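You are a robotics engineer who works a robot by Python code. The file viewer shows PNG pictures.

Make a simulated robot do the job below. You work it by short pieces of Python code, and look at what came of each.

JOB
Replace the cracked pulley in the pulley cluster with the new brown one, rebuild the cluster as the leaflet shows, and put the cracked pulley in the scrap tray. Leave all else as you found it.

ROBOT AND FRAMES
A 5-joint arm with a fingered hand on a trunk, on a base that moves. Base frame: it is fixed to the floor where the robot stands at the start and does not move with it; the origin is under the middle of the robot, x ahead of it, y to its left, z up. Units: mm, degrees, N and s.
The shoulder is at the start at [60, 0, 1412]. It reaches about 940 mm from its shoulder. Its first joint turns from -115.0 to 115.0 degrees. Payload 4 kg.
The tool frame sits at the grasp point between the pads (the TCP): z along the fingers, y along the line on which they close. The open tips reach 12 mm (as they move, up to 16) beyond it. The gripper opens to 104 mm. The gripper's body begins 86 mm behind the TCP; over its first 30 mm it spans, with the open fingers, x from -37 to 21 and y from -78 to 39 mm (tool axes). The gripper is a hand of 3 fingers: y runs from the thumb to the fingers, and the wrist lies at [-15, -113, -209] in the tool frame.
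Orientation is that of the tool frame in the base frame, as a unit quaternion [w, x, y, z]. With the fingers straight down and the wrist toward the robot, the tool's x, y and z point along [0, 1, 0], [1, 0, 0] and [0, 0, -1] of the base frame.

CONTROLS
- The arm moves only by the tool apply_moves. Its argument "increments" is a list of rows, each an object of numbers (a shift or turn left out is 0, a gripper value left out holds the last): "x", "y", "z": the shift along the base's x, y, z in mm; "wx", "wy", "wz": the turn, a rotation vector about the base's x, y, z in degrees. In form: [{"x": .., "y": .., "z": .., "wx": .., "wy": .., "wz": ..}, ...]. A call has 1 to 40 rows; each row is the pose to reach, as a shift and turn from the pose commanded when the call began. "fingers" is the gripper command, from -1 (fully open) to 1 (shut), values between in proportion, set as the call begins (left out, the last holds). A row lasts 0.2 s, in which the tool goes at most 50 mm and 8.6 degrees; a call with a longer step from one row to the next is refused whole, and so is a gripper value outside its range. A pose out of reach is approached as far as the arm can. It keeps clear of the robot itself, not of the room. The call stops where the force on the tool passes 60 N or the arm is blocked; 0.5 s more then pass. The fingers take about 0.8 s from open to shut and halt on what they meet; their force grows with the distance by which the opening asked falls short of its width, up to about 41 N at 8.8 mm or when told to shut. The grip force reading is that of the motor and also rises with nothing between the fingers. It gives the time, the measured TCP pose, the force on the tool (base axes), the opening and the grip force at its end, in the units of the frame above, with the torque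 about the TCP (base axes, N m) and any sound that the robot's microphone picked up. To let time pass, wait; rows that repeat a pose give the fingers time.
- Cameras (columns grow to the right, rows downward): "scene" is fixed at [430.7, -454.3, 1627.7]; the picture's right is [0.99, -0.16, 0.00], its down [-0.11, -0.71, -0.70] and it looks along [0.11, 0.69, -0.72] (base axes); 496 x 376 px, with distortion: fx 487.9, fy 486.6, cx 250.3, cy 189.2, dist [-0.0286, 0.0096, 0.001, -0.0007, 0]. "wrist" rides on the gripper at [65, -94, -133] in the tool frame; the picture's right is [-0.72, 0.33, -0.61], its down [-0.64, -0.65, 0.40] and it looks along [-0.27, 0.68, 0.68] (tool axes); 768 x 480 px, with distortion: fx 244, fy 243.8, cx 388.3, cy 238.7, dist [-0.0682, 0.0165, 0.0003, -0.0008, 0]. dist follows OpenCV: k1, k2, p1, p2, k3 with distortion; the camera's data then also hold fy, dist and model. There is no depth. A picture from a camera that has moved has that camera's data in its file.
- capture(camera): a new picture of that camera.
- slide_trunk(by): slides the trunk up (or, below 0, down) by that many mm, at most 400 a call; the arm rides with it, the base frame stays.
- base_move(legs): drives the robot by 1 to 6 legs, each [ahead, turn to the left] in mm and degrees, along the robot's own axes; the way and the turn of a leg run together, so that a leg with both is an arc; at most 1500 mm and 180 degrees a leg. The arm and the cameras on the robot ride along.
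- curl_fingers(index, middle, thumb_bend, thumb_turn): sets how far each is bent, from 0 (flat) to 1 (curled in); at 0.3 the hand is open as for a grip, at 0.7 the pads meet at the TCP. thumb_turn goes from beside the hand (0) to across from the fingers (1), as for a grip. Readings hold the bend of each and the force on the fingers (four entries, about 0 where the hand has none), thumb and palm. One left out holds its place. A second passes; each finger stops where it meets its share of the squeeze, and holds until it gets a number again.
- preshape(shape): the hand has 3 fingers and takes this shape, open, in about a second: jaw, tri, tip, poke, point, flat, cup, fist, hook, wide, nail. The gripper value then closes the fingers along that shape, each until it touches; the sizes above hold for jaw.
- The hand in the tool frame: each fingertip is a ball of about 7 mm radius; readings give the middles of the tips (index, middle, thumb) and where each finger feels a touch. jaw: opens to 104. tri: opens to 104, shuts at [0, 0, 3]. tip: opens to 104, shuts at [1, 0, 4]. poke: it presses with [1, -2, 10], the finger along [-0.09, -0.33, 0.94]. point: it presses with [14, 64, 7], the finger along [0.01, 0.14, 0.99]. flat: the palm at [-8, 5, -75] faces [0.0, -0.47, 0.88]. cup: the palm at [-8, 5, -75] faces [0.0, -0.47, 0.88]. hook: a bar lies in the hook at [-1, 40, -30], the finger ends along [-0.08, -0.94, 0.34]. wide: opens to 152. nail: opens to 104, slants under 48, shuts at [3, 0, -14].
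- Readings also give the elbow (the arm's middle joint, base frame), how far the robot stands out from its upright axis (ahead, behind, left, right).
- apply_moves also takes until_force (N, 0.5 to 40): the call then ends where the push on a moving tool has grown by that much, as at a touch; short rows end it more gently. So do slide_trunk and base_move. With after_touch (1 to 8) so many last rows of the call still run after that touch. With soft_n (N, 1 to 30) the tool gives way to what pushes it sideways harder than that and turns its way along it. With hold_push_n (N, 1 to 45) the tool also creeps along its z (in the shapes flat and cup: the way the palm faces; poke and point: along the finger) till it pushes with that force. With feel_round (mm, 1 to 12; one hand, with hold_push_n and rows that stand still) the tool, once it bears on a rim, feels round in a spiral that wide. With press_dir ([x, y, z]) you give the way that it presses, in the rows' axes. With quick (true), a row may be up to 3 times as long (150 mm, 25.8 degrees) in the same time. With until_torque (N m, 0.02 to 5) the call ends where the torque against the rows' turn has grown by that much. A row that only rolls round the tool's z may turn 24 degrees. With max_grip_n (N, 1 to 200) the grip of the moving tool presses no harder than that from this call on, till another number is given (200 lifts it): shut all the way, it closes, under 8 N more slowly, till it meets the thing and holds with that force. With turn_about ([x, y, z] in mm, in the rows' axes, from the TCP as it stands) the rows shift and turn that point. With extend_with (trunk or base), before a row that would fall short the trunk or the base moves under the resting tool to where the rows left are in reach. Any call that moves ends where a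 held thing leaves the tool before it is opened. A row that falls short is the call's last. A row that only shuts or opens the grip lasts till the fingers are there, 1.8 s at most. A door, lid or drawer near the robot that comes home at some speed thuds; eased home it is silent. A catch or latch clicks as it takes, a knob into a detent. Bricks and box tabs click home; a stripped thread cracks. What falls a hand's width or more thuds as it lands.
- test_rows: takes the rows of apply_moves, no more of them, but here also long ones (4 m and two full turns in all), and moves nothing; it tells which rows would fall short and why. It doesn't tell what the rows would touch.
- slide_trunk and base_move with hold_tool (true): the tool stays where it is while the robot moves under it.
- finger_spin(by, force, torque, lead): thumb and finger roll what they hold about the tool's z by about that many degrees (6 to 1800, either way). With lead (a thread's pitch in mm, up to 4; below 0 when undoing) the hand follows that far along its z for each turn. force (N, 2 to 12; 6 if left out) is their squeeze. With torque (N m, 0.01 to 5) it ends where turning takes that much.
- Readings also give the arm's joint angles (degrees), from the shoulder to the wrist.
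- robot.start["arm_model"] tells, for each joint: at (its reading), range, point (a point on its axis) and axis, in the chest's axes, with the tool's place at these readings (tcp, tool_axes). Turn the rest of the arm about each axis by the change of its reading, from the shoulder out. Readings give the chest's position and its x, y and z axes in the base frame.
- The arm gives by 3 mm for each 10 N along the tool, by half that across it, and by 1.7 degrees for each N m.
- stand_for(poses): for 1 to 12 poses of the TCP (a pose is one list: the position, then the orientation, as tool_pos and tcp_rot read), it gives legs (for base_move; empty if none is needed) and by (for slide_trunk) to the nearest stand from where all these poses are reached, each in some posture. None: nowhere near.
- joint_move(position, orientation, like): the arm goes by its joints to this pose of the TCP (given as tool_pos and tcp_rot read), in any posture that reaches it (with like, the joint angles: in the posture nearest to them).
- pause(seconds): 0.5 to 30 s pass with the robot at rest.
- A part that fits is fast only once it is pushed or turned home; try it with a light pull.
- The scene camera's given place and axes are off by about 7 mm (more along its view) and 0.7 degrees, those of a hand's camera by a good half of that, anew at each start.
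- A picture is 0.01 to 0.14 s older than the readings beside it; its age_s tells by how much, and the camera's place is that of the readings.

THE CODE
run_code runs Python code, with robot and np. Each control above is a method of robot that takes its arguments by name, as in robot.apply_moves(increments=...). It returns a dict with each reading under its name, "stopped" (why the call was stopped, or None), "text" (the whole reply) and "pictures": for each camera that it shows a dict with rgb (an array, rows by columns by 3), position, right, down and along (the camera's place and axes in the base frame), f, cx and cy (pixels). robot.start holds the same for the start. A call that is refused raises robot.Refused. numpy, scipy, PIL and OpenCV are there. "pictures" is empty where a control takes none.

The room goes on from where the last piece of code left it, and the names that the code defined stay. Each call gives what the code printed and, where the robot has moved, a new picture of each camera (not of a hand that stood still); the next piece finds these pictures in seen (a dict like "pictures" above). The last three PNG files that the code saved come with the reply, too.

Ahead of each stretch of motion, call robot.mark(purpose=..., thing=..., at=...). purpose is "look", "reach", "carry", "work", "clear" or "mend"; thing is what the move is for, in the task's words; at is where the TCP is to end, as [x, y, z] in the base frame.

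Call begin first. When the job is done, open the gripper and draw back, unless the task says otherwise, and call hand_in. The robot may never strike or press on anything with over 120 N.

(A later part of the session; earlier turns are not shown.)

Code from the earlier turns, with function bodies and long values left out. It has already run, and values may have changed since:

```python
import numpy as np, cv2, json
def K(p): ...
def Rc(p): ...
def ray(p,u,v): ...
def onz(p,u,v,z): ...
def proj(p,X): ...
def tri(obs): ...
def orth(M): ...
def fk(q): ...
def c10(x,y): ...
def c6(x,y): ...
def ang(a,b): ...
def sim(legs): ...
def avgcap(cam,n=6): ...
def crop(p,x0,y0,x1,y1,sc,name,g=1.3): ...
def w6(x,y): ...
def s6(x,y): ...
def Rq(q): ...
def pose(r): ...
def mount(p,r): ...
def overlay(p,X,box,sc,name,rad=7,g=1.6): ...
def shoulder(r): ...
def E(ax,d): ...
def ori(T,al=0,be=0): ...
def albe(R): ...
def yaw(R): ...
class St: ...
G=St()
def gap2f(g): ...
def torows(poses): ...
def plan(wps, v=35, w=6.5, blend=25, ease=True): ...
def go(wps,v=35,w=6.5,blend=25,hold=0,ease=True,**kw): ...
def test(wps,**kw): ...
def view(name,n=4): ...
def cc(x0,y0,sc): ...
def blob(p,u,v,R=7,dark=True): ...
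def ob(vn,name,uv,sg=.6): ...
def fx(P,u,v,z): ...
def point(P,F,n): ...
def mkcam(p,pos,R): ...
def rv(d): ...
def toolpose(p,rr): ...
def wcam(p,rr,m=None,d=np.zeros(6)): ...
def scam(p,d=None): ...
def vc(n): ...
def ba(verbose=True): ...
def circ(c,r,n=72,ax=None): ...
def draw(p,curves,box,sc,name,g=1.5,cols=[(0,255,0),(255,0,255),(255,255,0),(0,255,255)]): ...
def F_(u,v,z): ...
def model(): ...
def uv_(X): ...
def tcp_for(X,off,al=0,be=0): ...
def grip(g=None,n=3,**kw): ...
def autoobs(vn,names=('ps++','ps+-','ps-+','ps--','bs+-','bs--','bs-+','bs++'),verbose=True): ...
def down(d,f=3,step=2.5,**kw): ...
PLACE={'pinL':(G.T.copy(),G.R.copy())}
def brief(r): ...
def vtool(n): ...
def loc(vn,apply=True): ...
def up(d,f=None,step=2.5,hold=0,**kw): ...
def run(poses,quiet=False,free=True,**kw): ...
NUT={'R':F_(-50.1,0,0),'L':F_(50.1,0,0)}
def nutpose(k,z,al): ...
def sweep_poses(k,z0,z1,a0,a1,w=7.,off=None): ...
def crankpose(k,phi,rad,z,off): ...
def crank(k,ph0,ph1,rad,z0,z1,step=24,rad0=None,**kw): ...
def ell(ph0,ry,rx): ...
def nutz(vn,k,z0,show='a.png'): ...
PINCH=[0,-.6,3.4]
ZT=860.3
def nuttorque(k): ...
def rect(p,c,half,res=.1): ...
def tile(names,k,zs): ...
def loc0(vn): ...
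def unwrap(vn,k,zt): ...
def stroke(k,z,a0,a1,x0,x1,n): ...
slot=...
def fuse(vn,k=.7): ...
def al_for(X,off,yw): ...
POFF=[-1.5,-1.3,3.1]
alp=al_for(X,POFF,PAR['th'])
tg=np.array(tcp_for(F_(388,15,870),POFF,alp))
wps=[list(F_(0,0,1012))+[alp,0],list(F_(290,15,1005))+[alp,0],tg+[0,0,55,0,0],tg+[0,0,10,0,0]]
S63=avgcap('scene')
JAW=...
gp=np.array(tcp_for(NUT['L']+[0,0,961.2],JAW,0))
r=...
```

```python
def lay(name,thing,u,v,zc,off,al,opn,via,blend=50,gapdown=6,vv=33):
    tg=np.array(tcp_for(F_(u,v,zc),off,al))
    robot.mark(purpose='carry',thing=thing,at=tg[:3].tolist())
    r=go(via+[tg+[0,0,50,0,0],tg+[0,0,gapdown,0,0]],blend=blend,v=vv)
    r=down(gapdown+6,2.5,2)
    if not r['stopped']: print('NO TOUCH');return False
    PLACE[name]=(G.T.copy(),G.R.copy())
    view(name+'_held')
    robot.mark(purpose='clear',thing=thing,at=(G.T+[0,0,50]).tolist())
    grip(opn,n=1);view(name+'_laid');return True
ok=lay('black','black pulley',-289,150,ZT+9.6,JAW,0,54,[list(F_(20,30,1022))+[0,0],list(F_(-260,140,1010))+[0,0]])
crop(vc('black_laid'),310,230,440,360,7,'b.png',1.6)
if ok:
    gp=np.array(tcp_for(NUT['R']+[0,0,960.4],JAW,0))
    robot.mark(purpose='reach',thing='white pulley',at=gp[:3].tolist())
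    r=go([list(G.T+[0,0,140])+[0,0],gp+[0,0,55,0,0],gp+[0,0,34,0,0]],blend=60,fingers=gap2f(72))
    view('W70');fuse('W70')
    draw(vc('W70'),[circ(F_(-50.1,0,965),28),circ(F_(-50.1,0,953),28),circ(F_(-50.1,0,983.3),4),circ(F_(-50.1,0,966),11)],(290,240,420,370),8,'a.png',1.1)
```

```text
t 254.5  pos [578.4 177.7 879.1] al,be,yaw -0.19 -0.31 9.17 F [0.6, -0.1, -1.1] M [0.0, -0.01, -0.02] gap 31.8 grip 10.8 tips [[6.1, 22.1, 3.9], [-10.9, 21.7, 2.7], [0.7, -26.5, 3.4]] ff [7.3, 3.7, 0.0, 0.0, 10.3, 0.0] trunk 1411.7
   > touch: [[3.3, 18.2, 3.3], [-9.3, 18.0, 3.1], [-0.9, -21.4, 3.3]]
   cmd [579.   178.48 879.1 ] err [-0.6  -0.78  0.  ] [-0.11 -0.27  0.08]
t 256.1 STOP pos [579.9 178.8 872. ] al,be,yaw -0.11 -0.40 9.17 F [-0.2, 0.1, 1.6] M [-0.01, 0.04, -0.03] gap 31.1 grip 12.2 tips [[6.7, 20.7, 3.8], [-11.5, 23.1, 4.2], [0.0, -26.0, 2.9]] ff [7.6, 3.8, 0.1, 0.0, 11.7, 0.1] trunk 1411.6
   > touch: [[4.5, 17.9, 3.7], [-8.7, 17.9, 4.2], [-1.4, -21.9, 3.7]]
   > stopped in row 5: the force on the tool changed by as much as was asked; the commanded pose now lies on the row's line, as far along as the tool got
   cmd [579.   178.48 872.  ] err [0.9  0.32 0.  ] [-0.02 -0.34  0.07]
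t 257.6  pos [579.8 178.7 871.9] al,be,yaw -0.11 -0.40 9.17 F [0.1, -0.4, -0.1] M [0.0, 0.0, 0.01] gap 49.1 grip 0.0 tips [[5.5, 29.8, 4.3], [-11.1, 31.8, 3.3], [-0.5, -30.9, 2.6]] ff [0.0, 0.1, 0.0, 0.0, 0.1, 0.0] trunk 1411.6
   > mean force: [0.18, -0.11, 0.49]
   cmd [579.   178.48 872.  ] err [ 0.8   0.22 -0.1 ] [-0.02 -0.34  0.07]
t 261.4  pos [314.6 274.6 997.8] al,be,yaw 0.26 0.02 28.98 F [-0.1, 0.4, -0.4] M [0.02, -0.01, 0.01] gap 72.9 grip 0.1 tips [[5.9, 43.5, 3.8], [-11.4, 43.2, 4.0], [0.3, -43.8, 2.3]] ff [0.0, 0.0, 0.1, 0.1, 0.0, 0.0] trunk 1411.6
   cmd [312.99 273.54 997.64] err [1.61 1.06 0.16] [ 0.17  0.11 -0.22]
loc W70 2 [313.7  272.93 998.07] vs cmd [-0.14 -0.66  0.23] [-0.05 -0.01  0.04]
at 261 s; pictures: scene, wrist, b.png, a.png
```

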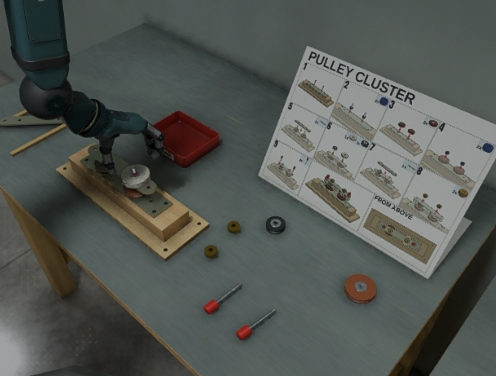

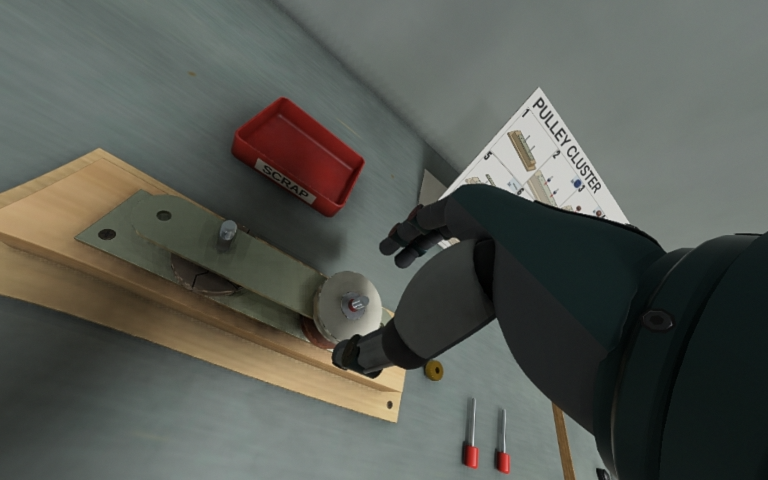

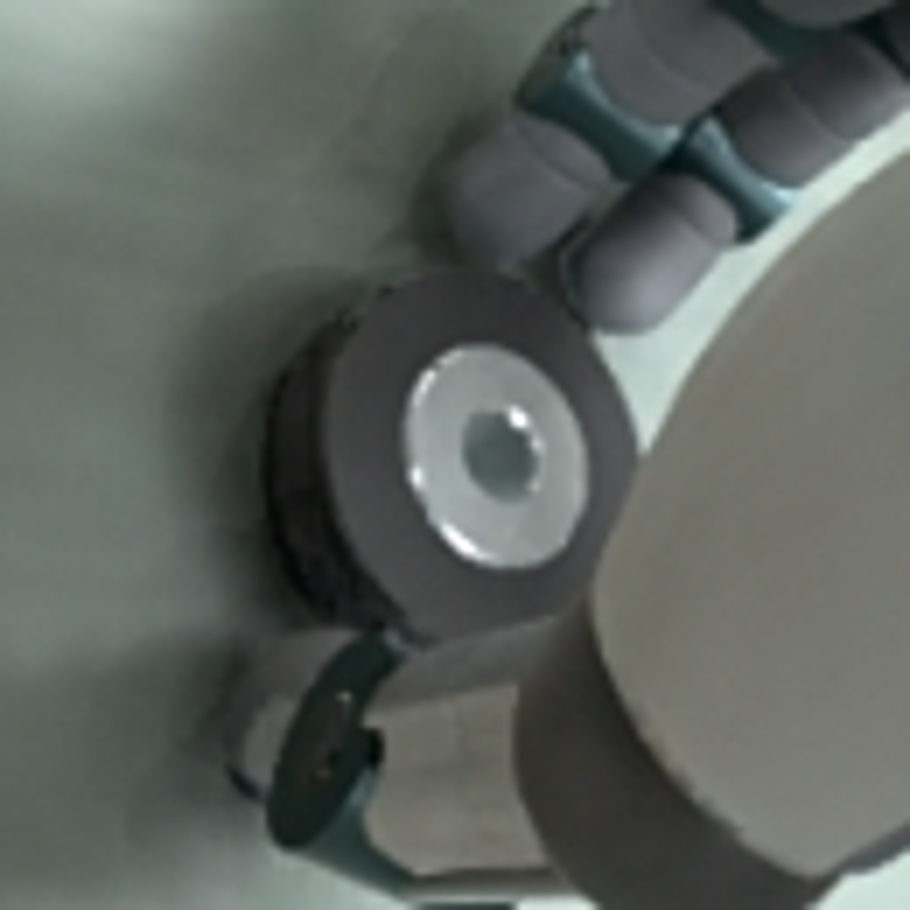

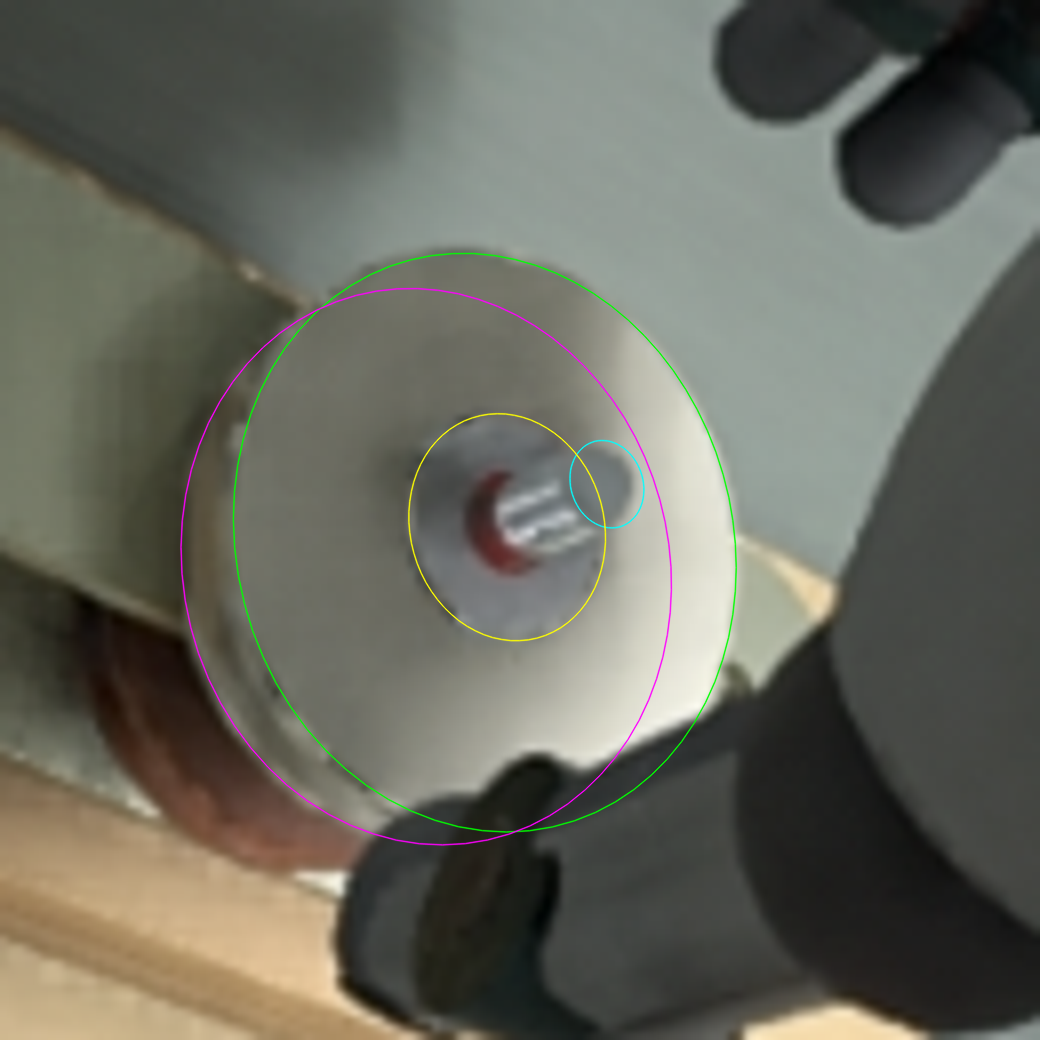

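```python
r=go([gp],v=8,until_force=5)
if not r['stopped']:
    r=grip(n=1,max_grip_n=15)
    view('W71');loc0('W71');crop(vc('W71'),310,230,440,360,7,'a.png',1.1)
    robot.mark(purpose='carry',thing='white pulley',at=F_(-385,87,873).tolist())
    r=up(42,6,5)
    view('W72');loc0('W72');crop(vc('W72'),310,230,440,360,7,'b.png',1.1)
```

```text
t 263.5  pos [312.  274.2 963.2] al,be,yaw 0.26 0.02 29.17 F [-0.7, 0.3, -0.6] M [0.0, -0.02, 0.01] gap 72.9 grip 0.0 tips [[5.9, 43.5, 3.8], [-11.4, 43.2, 4.0], [0.3, -43.8, 2.3]] ff [0.0, 0.0, 0.1, 0.0, 0.1, 0.0] trunk 1411.6
   cmd [312.47 273.46 963.52] err [-0.47  0.74 -0.32] [ 0.17  0.11 -0.06]
t 265.2  pos [311.7 274.1 964.5] al,be,yaw 0.26 0.02 29.17 F [1.7, 1.0, 0.5] M [-0.01, -0.03, -0.02] gap 48.1 grip 15.7 tips [[5.9, 30.0, 3.3], [-10.6, 31.0, 4.0], [0.0, -34.9, 2.5]] ff [9.4, 6.8, 0.0, 0.1, 13.9, 0.1] trunk 1411.6
   > mean force: [0.57, 0.4, -0.12]
   > touch: [[3.7, 26.3, 4.0], [-9.0, 26.4, 4.1], [-0.2, -28.9, 2.9]]
   cmd [312.47 273.46 963.52] err [-0.77  0.64  0.98] [ 0.17  0.11 -0.06]
loc W71 2 [311.92 273.45 964.39] vs cmd [0.22 0.2  0.34] [ 0.   -0.01  0.  ]
t 267.4  pos [ 311.6  273.7 1005.5] al,be,yaw 0.06 -0.10 29.23 F [0.5, 0.4, -1.5] M [0.01, 0.01, 0.01] gap 47.6 grip 15.2 tips [[5.9, 30.0, 3.3], [-10.9, 30.6, 3.8], [0.2, -34.7, 3.1]] ff [9.1, 6.6, 0.0, 0.0, 15.0, 0.0] trunk 1411.6
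   > touch: [[4.2, 25.4, 4.1], [-9.1, 26.4, 3.6], [-1.0, -29.3, 2.4]]
   cmd [ 312.47  273.46 1005.52] err [-0.87  0.24 -0.02] [ 0.06 -0.09  0.  ]
loc W72 2 [ 311.73  272.82 1006.11] vs cmd [0.29 0.11 0.61] [-0.01 -0.02  0.01]
at 267 s; pictures: scene, wrist, a.png, b.png
```

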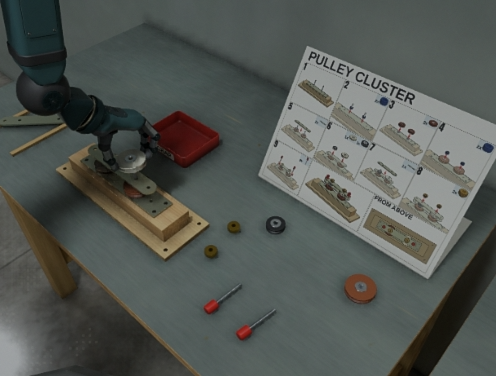

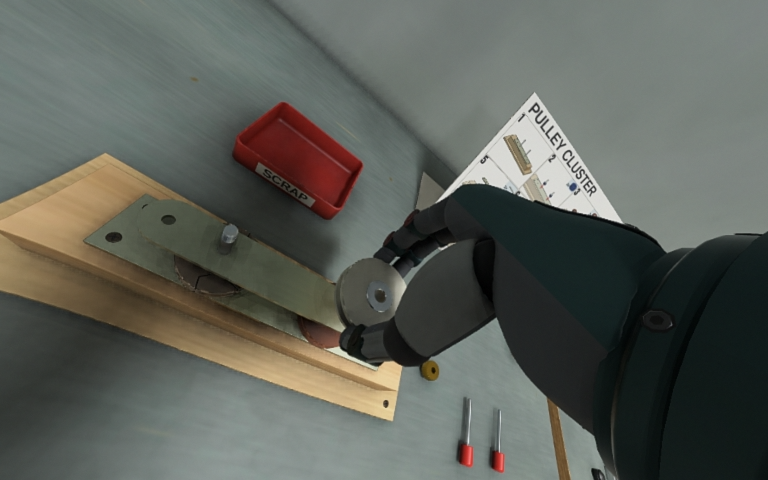

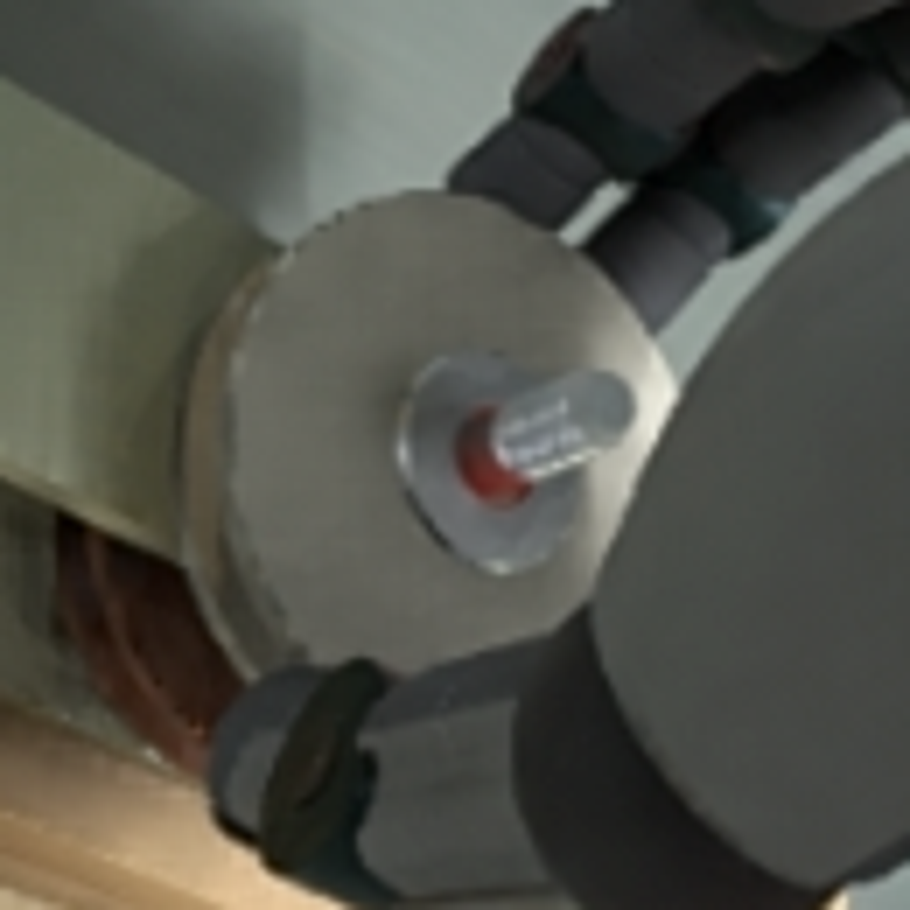

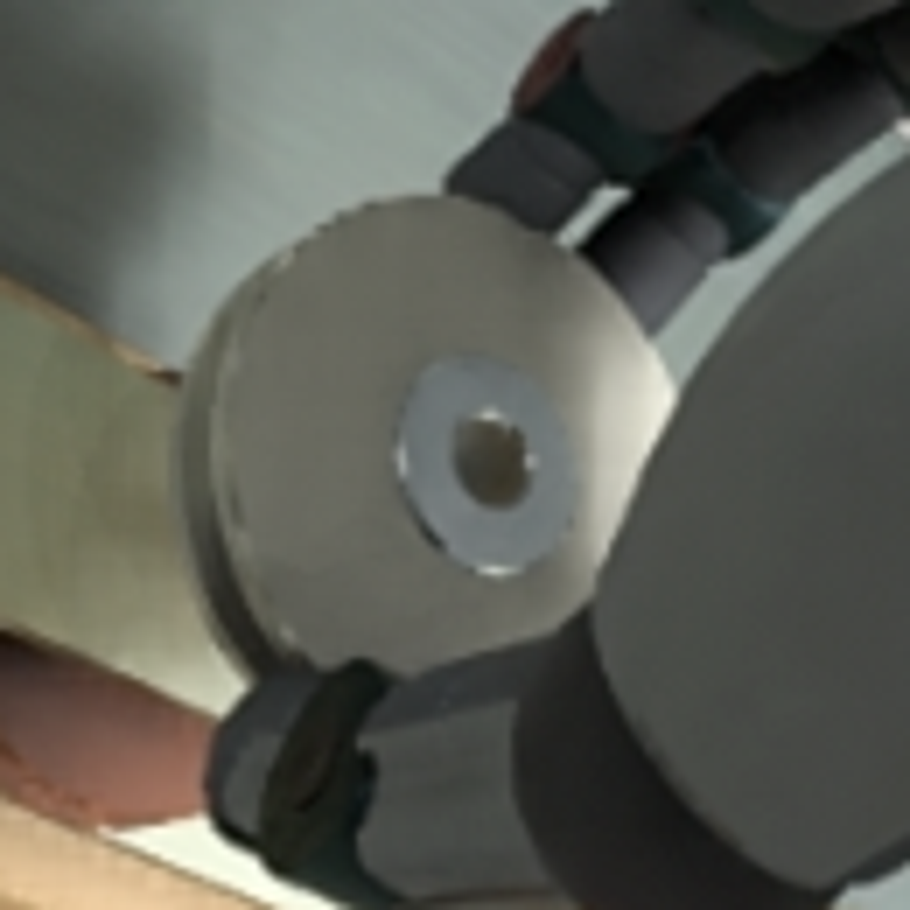

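```python
ok=lay('white','white pulley',-385,87,ZT+9.6,JAW,0,70,[list(F_(-120,15,1015))+[0,0],list(F_(-350,80,975))+[0,0]],gapdown=8)
crop(vc('white_laid'),310,230,440,360,7,'b.png',1.1)
if ok:
    gp=np.array(tcp_for(F_(0,0,950),POFF,alp))
    robot.mark(purpose='reach',thing='middle plate',at=gp[:3].tolist())
    r=go([list(G.T+[0,0,140])+[0,0],gp+[0,0,70,0,0],gp+[0,0,30,0,0]],blend=60,fingers=gap2f(48))
    view('W73');fuse('W73')
    draw(vc('W73'),[slot(952,85,17),slot(948,85,17),circ(F_(50.1,0,983.3),4),circ(F_(88.3,0,952),3.5)],(220,190,420,370),6,'a.png',1.4)
```

```text
t 270.8  pos [587.9  65.8 878.9] al,be,yaw 0.00 -0.16 -1.62 F [1.2, 0.3, -0.2] M [0.01, 0.01, 0.02] gap 47.1 grip 15.0 tips [[5.9, 29.3, 3.9], [-10.9, 30.6, 3.8], [0.2, -34.7, 3.1]] ff [9.1, 6.7, 0.0, 0.0, 14.8, 0.0] trunk 1411.6
   > touch: [[5.1, 24.8, 4.5], [-8.8, 25.9, 4.5], [0.4, -30.4, 3.4]]
   cmd [589.25  64.46 880.66] err [-1.35  1.34 -1.76] [-0.   -0.13  0.05]
t 272.7 STOP pos [589.9  65.6 872.1] al,be,yaw 0.08 -0.24 -1.62 F [0.3, -0.3, 0.5] M [-0.02, 0.0, 0.01] gap 47.1 grip 15.1 tips [[5.9, 29.3, 3.9], [-10.9, 30.6, 3.8], [0.2, -34.7, 3.1]] ff [9.3, 7.1, 0.0, 0.0, 15.0, 0.0] trunk 1411.6
   > touch: [[5.6, 24.7, 3.8], [-8.9, 25.7, 3.6], [0.0, -29.9, 3.1]]
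   > stopped in row 7: the force on the tool changed by as much as was asked; the commanded pose now lies on the row's line, as far along as the tool got
   cmd [589.25  64.46 872.1 ] err [0.65 1.14 0.  ] [ 0.08 -0.21  0.03]
t 274.0  pos [588.6  65.2 871.5] al,be,yaw 0.08 -0.24 -1.62 F [0.1, -0.4, -0.1] M [0.01, -0.02, 0.0] gap 72.8 grip 0.0 tips [[5.6, 42.0, 4.2], [-11.6, 44.4, 3.9], [0.1, -43.6, 2.9]] ff [0.0, 0.4, 0.0, 0.0, 0.0, 0.0] trunk 1411.6
   > mean force: [-0.15, -0.06, 0.33]
   > touch: [-, [-8.4, 43.9, 12.3], -]
   cmd [589.25  64.46 872.1 ] err [-0.65  0.74 -0.6 ] [ 0.08 -0.21  0.03]
t 278.1  pos [281.2 312.5 983.3] al,be,yaw -1.18 -0.19 38.41 F [-0.1, -1.0, 0.3] M [-0.01, 0.02, 0.0] gap 47.8 grip 0.1 tips [[5.6, 31.4, 3.7], [-10.6, 31.6, 3.9], [-0.5, -31.5, 3.5]] ff [0.0, 0.0, 0.1, 0.1, 0.0, 0.1] trunk 1411.7
   cmd [281.59 312.42 983.11] err [-0.39  0.08  0.19] [ 0.12 -0.1   0.11]
loc W73 5 [281.11 311.23 984.18] vs cmd [ 0.16 -0.07  0.59] [-0.03 -0.03  0.  ]
at 278 s; pictures: scene, wrist, b.png, a.png
```

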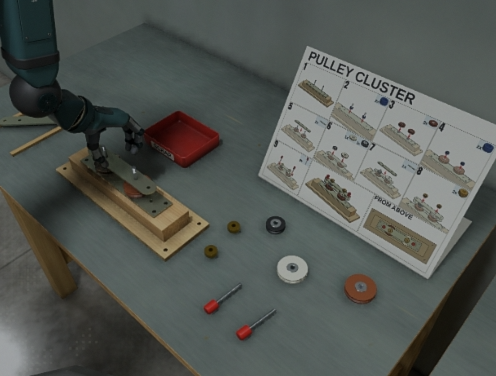

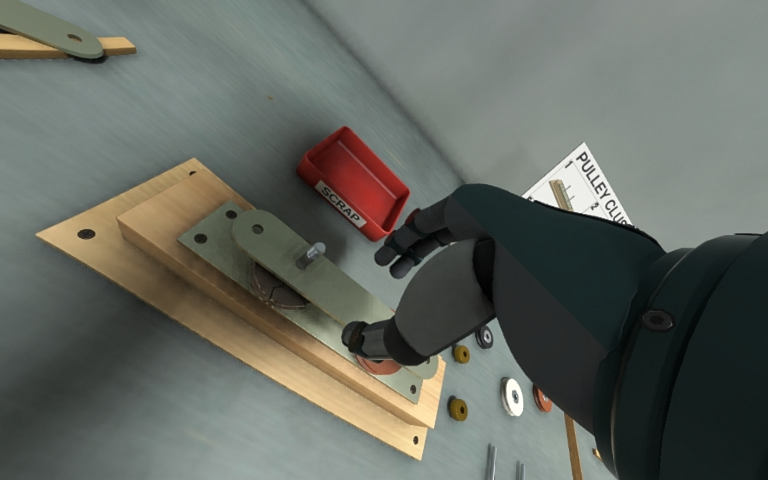

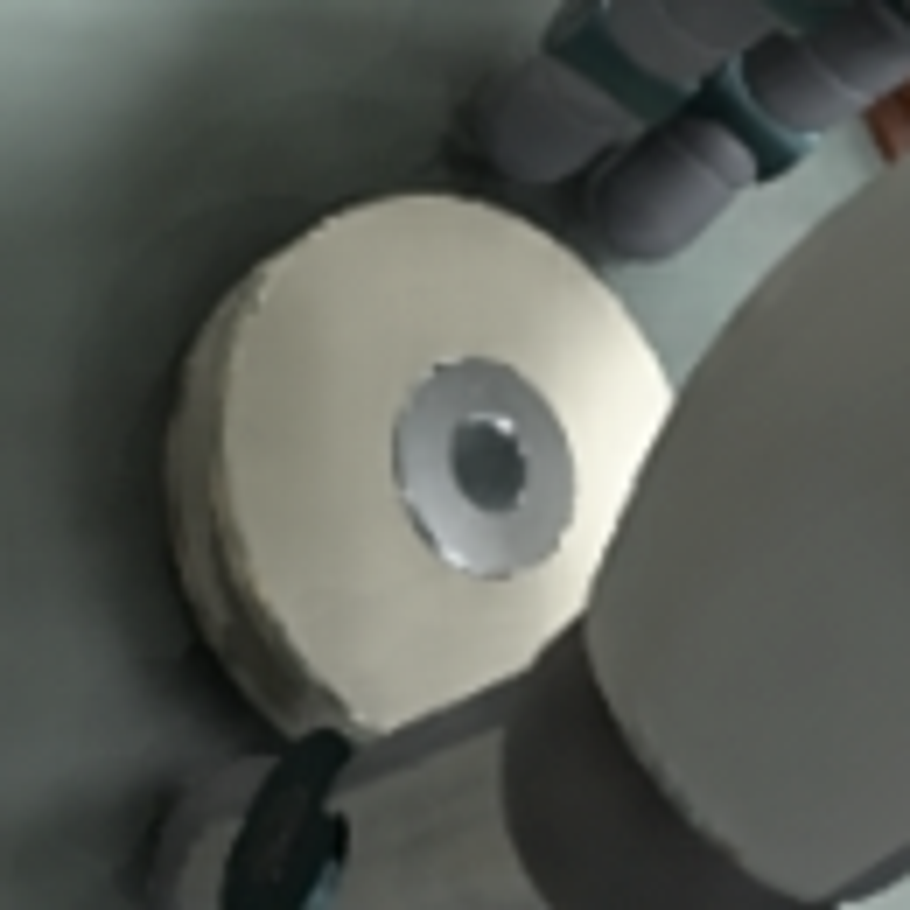

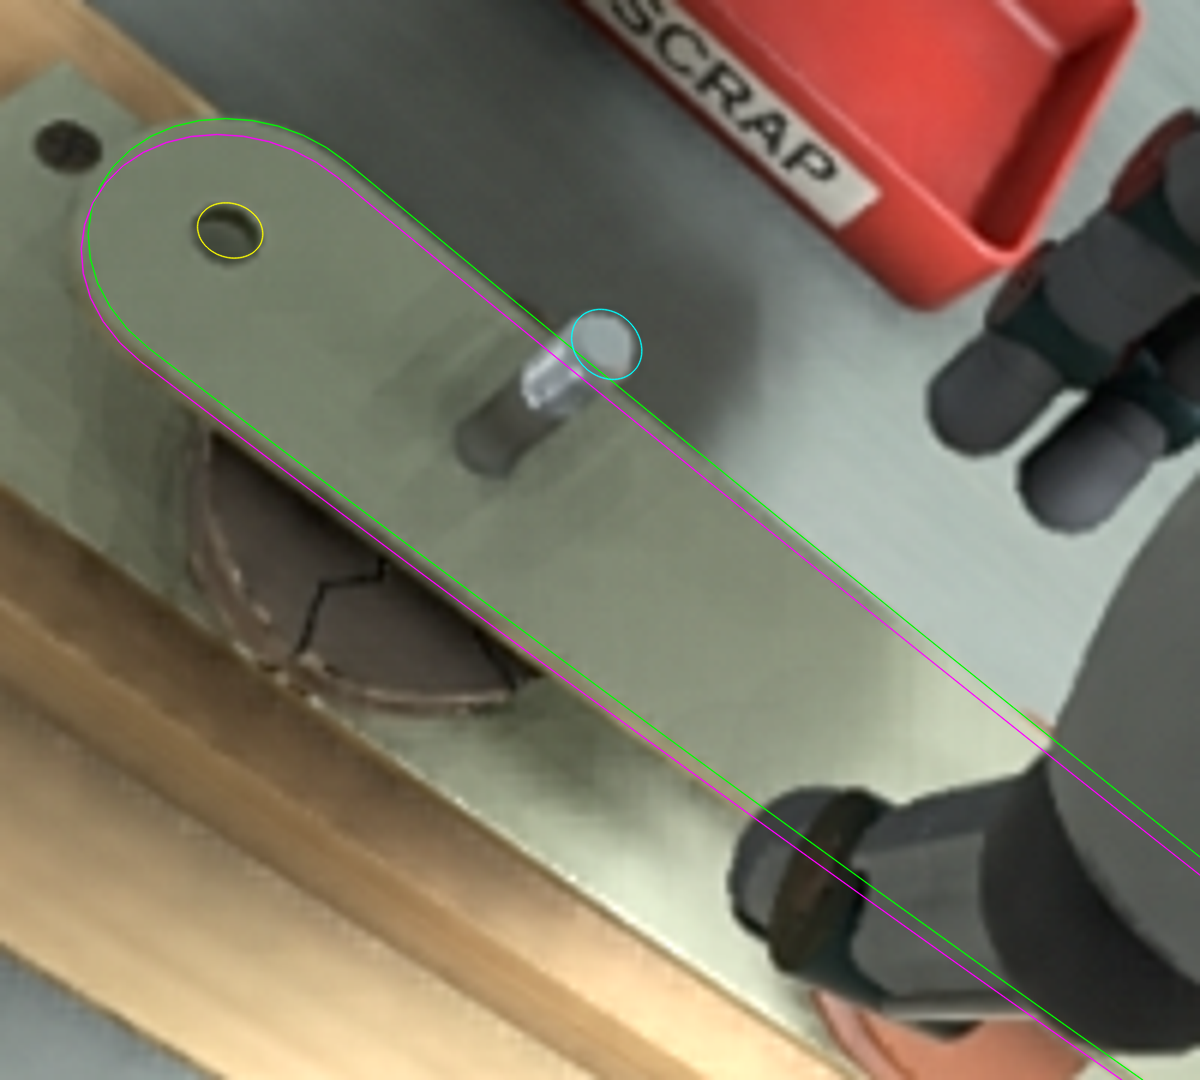

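```python
gp=np.array(tcp_for(F_(0,0,949.6),POFF,alp))
r=go([gp],v=8,until_force=5)
if not r['stopped']:
    r=grip(n=1,max_grip_n=22)
    view('W74');loc0('W74');crop(vc('W74'),220,180,500,400,4,'a.png',1.4)
    robot.mark(purpose='carry',thing='middle plate',at=F_(-335,120,879).tolist())
    r=up(48,8,5)
    view('W75');loc0('W75');crop(vc('W75'),220,180,500,400,4,'b.png',1.4)
```

```text
t 279.9  pos [281.4 311.8 952. ] al,be,yaw -1.23 -0.09 38.41 F [-0.1, 0.3, 0.0] M [-0.04, -0.02, 0.0] gap 47.8 grip 0.0 tips [[5.6, 31.4, 3.7], [-10.6, 31.6, 3.9], [-0.5, -31.5, 3.5]] ff [0.0, 0.0, 0.0, 0.0, 0.1, 0.0] trunk 1411.6
   cmd [281.63 312.28 952.53] err [-0.23 -0.48 -0.53] [ 0.04 -0.06  0.11]
t 281.2  pos [281.4 311.8 952. ] al,be,yaw -1.23 -0.09 38.41 F [-1.3, -0.8, 0.2] M [0.0, 0.02, -0.01] gap 29.6 grip 21.6 tips [[5.8, 20.2, 3.2], [-10.9, 19.6, 3.3], [1.0, -21.8, 1.5]] ff [10.0, 5.0, 0.1, 0.0, 15.4, 0.1] trunk 1411.6
   > mean force: [-0.11, 0.27, 0.01]
   > touch: [[6.8, 16.3, 3.1], [-11.3, 15.4, 2.6], [0.6, -18.0, 2.5]]
   cmd [281.63 312.28 952.53] err [-0.23 -0.48 -0.53] [ 0.04 -0.06  0.11]
loc W74 5 [281.89 312.12 952.25] vs cmd [ 0.2   0.55 -0.13] [ 0.01 -0.02  0.09]
t 284.4  pos [ 281.7  313.4 1000.4] al,be,yaw -1.18 -0.19 38.41 F [-0.8, 0.4, -0.9] M [-0.01, -0.03, 0.03] gap 25.2 grip 21.8 tips [[6.3, 18.2, 3.5], [-12.0, 19.8, 4.2], [-1.0, -21.5, 2.7]] ff [12.8, 7.4, 0.0, 0.0, 20.1, 0.0] trunk 1411.6
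   > touch: [[6.1, 14.7, 4.6], [-10.8, 16.4, 4.0], [-0.7, -19.0, 2.3]]
   cmd [ 281.63  312.28 1000.53] err [ 0.07  1.12 -0.13] [ 0.14 -0.11  0.11]
loc W75 6 [ 280.8   312.88 1000.2 ] vs cmd [-0.03  0.14 -0.02] [-0.02 -0.01  0.1 ]
at 284 s; pictures: scene, wrist, a.png, b.png
```

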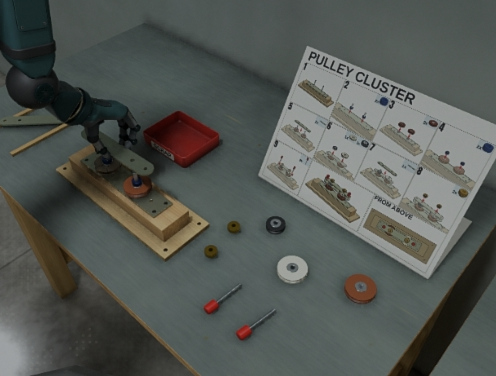

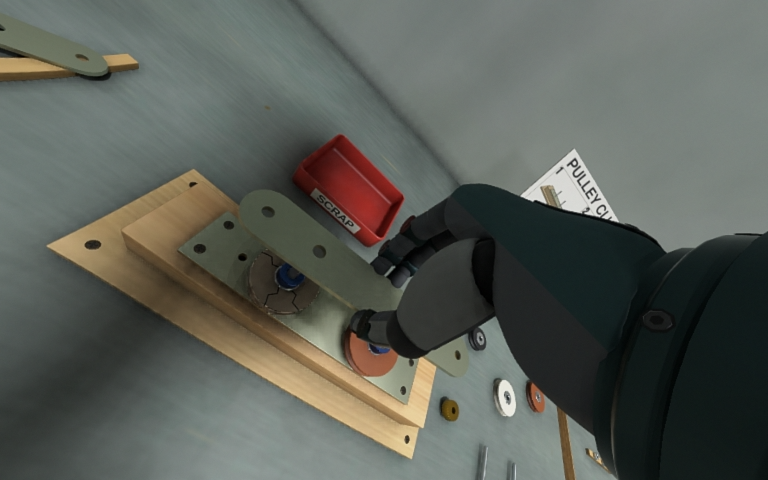

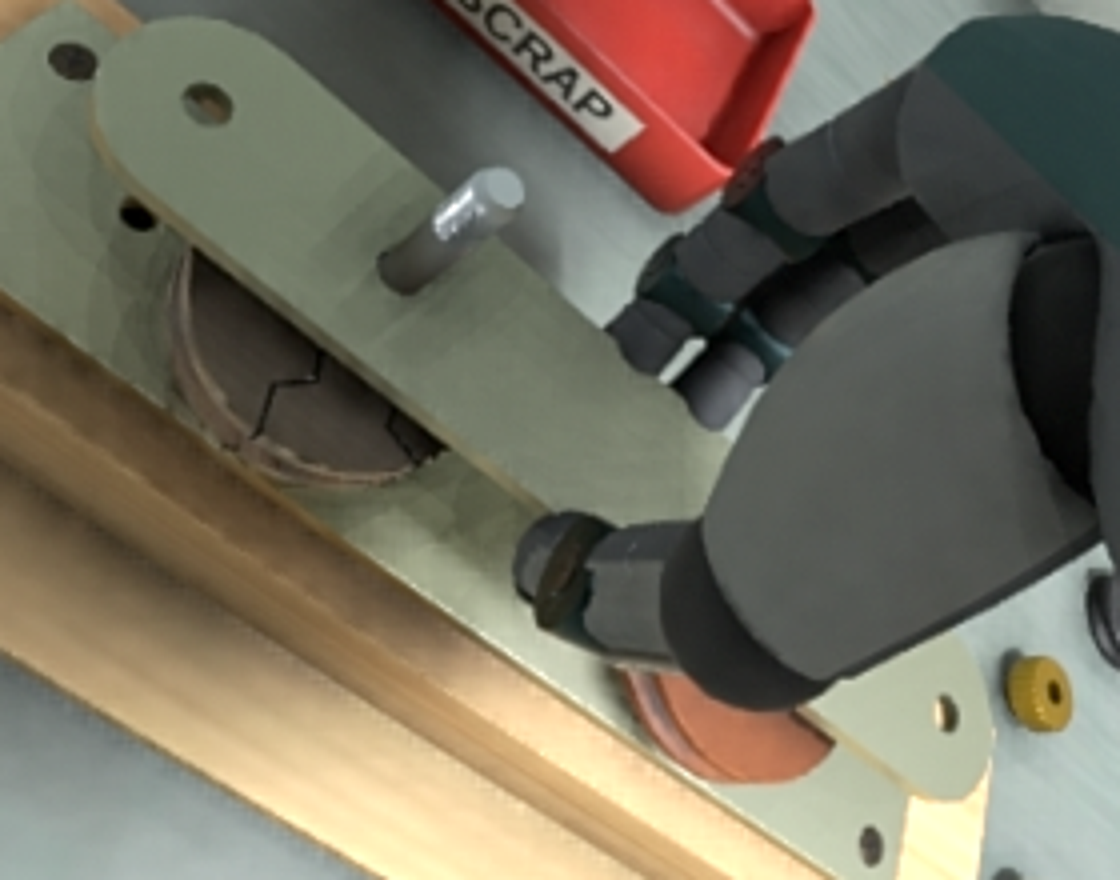

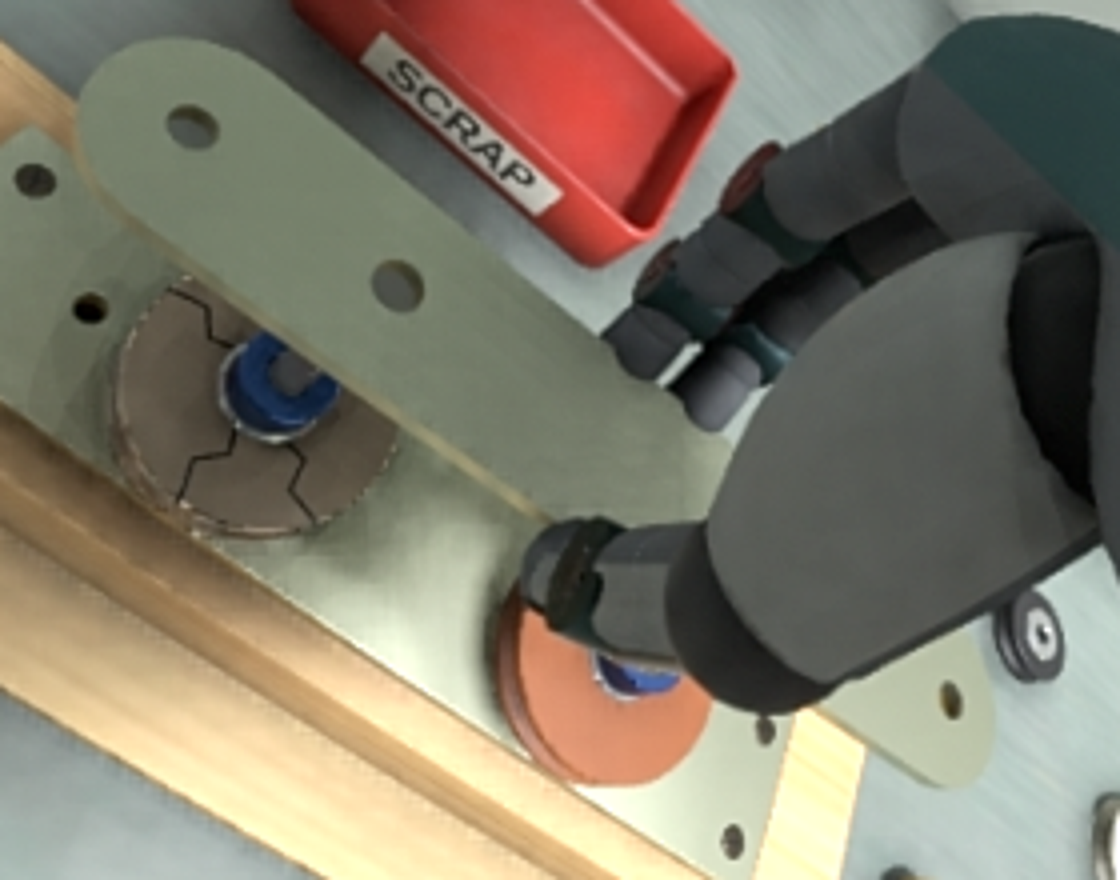

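```python
ok=lay('mid','middle plate',-335,120,876.3,POFF,alp,50,[list(F_(-10,5,1015))+[alp,0],list(F_(-300,108,1005))+[alp,0]],gapdown=8,vv=30)
crop(vc('mid_laid'),220,180,500,400,4,'b.png',1.2)
if ok:
    gp=np.array(tcp_for(NUT['L']+[0,0,944],PINCH,0))
    robot.mark(purpose='reach',thing='blue spacer',at=gp[:3].tolist())
    r=go([list(G.T+[0,0,140])+[0,0],gp+[0,0,80,0,0],gp+[0,0,52,0,0]],blend=60)
    r=robot.preshape(shape='tip');G.r=r
    view('W76');fuse('W76')
    draw(vc('W76'),[circ(F_(50.1,0,947.5),9),circ(F_(50.1,0,937.5),9),circ(F_(50.1,0,936.5),28),circ(F_(50.1,0,924.5),28),circ(F_(50.1,0,983.3),4)],(280,250,400,370),9,'a.png',1.6)
```

```text
t 288.7  pos [583.  124.2 886.5] al,be,yaw -1.39 -0.17 5.84 F [0.8, 0.8, -0.2] M [-0.02, -0.02, 0.04] gap 25.2 grip 21.2 tips [[6.1, 18.2, 4.4], [-10.7, 18.5, 3.9], [1.1, -21.9, 2.7]] ff [13.3, 6.3, 0.0, 0.0, 19.5, 0.0] trunk 1411.6
   > touch: [[6.1, 14.4, 3.9], [-11.2, 15.0, 3.9], [1.0, -19.5, 2.5]]
   cmd [584.27 123.66 887.19] err [-1.27  0.54 -0.69] [-0.12 -0.15  0.17]
t 290.6 STOP pos [585.7 124.6 877.7] al,be,yaw -1.39 -0.17 5.84 F [-0.2, -0.6, 1.5] M [-0.02, 0.0, -0.01] gap 25.2 grip 22.6 tips [[6.1, 18.2, 4.4], [-10.7, 18.5, 3.9], [1.1, -21.9, 2.7]] ff [13.4, 6.5, 0.0, 0.1, 20.2, 0.0] trunk 1411.6
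   > touch: [[6.3, 15.9, 4.5], [-11.6, 15.7, 4.2], [1.1, -18.8, 3.3]]
   > stopped in row 7: the force on the tool changed by as much as was asked; the commanded pose now lies on the row's line, as far along as the tool got
   cmd [584.27 123.66 877.7 ] err [1.43 0.94 0.  ] [-0.12 -0.15  0.16]
t 291.7  pos [585.7 124.6 877.3] al,be,yaw -1.39 -0.17 5.84 F [-0.9, -0.3, 0.0] M [-0.02, 0.04, -0.02] gap 50.0 grip 0.1 tips [[6.0, 32.4, 3.4], [-11.7, 32.6, 4.4], [0.4, -34.4, 3.4]] ff [0.1, 0.0, 0.0, 0.1, 0.0, 0.1] trunk 1411.6
   > mean force: [-0.03, 0.04, 0.42]
   cmd [584.27 123.66 877.7 ] err [ 1.43  0.94 -0.4 ] [-0.12 -0.15  0.16]
t 295.9  pos [252.6 349.5 999.1] al,be,yaw -0.15 0.06 43.59 F [0.7, -0.4, 0.6] M [-0.06, 0.0, -0.01] gap 50.0 grip 0.1 tips [[6.0, 32.4, 3.4], [-11.7, 32.6, 4.4], [-0.2, -33.1, 2.7]] ff [0.0, 0.1, 0.2, 0.0, 0.1, 0.0] trunk 1411.6
   cmd [251.33 349.97 999.34] err [ 1.27 -0.47 -0.24] [-0.12 -0.05  0.04]
loc W76 6 [252.08 349.18 999.8 ] vs cmd [-0.05  0.28  0.27] [0.01 0.01 0.03]
at 297 s; pictures: scene, wrist, b.png, a.png
```

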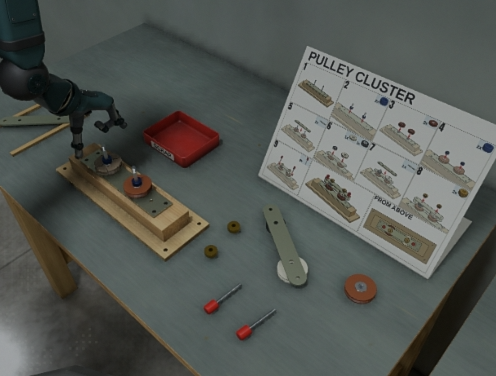

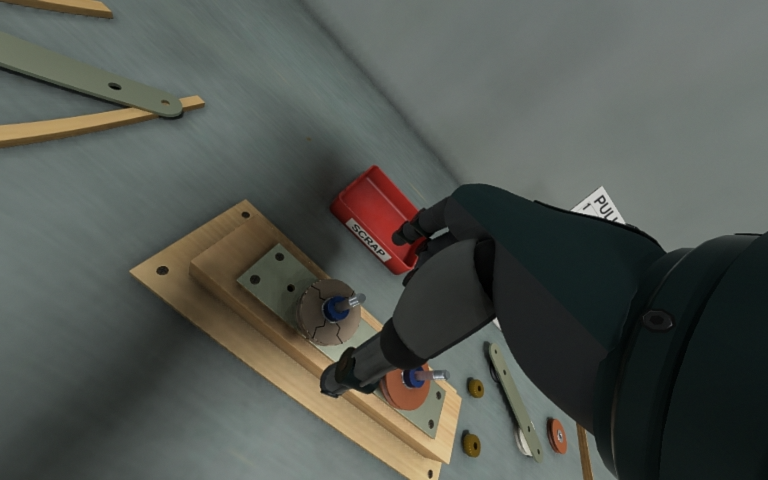

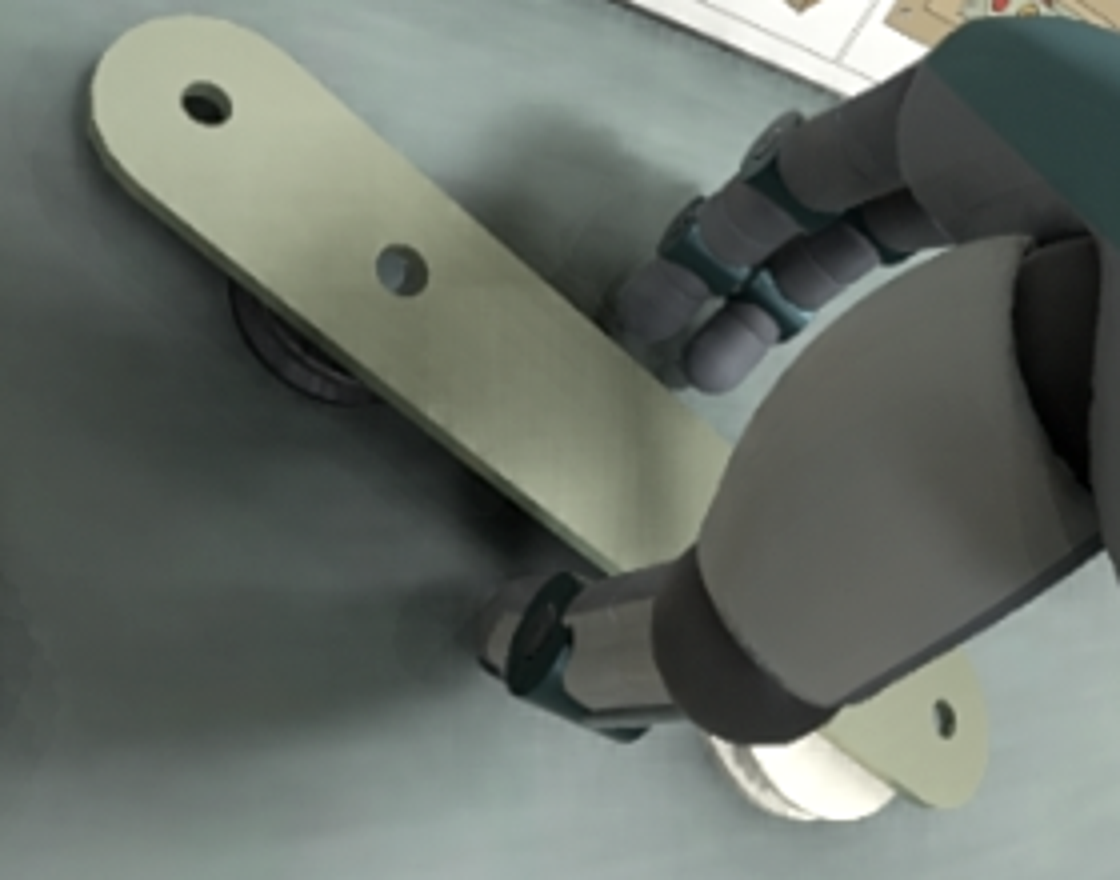

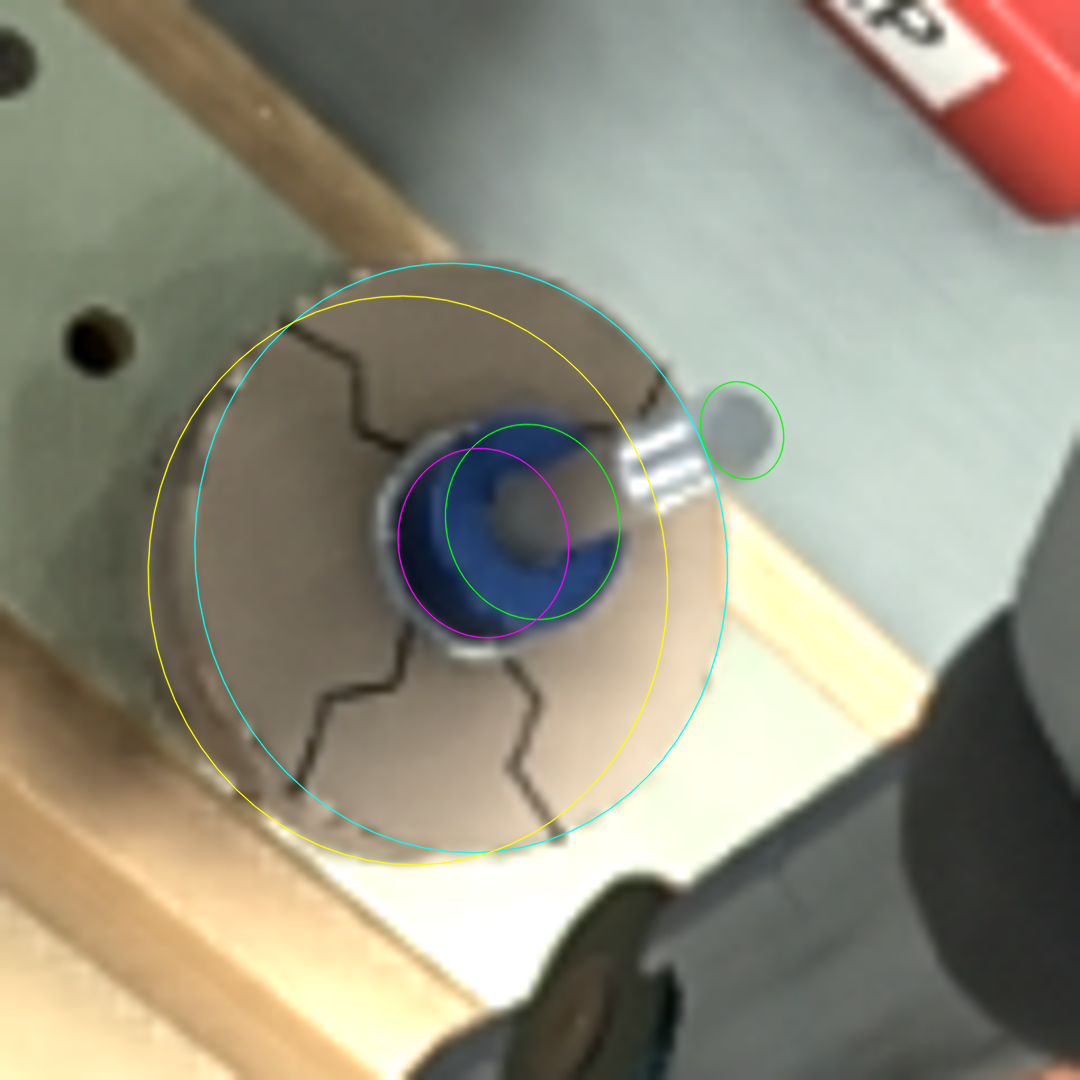

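```python
SOFF=[0.2,-2.,3.6]
gp=np.array(tcp_for(NUT['L']+[0,0,945.3],SOFF,0,-2.5));R_=ori(gp[:3],0,-2.5);print(gp,R_@[0,1,0])
r=go([gp+[0,0,38,0,0],gp+[0,0,5,0,0]],v=12,fingers=gap2f(32),until_force=5)
if not r['stopped']:
    r=down(8,2,1.5)
    view('W77');loc0('W77');crop(vc('W77'),310,230,440,360,7,'a.png',1.6)
```

```text
[252.06 350.8  948.98   0.    -2.5 ] [0.72 0.69 0.04]
t 299.1  pos [253.3 353.4 954.6] al,be,yaw 0.34 -2.23 43.33 F [0.8, -0.5, 1.4] M [0.02, 0.04, -0.01] gap 32.5 grip 0.1 tips [[0.0, 23.6, 4.6], [-8.7, -4.0, -47.1], [-0.2, -24.7, 3.1]] ff [0.1, 3.1, 0.0, 0.0, 0.1, 0.1] trunk 1411.7
   > touch: [-, [-3.7, -0.2, -28.4], -]
   cmd [252.3  351.32 954.11] err [1.   2.08 0.49] [ 0.04  0.34 -0.13]
t 300.3 STOP pos [251.5 353.6 953.8] al,be,yaw 0.53 -2.39 43.32 F [7.9, -3.8, 0.9] M [0.13, 0.26, 0.05] gap 33.4 grip 0.0 tips [[0.0, 23.6, 4.6], [-8.7, -4.0, -47.1], [-0.2, -24.7, 3.1]] ff [0.0, 9.2, 0.1, 0.1, 0.0, 0.0] trunk 1411.4
   > touch: [-, [-5.1, -0.9, -30.1], -]
   > stopped in row 3: the force on the tool changed by as much as was asked; the commanded pose now lies on the row's line, as far along as the tool got
   cmd [252.3  351.32 953.8 ] err [-0.8   2.28  0.  ] [ 0.3   0.36 -0.13]
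loc W77 6 [251.68 353.48 953.61] vs cmd [0.38 0.51 0.33] [-0.01  0.01  0.04]
at 300 s; pictures: scene, wrist, a.png
```

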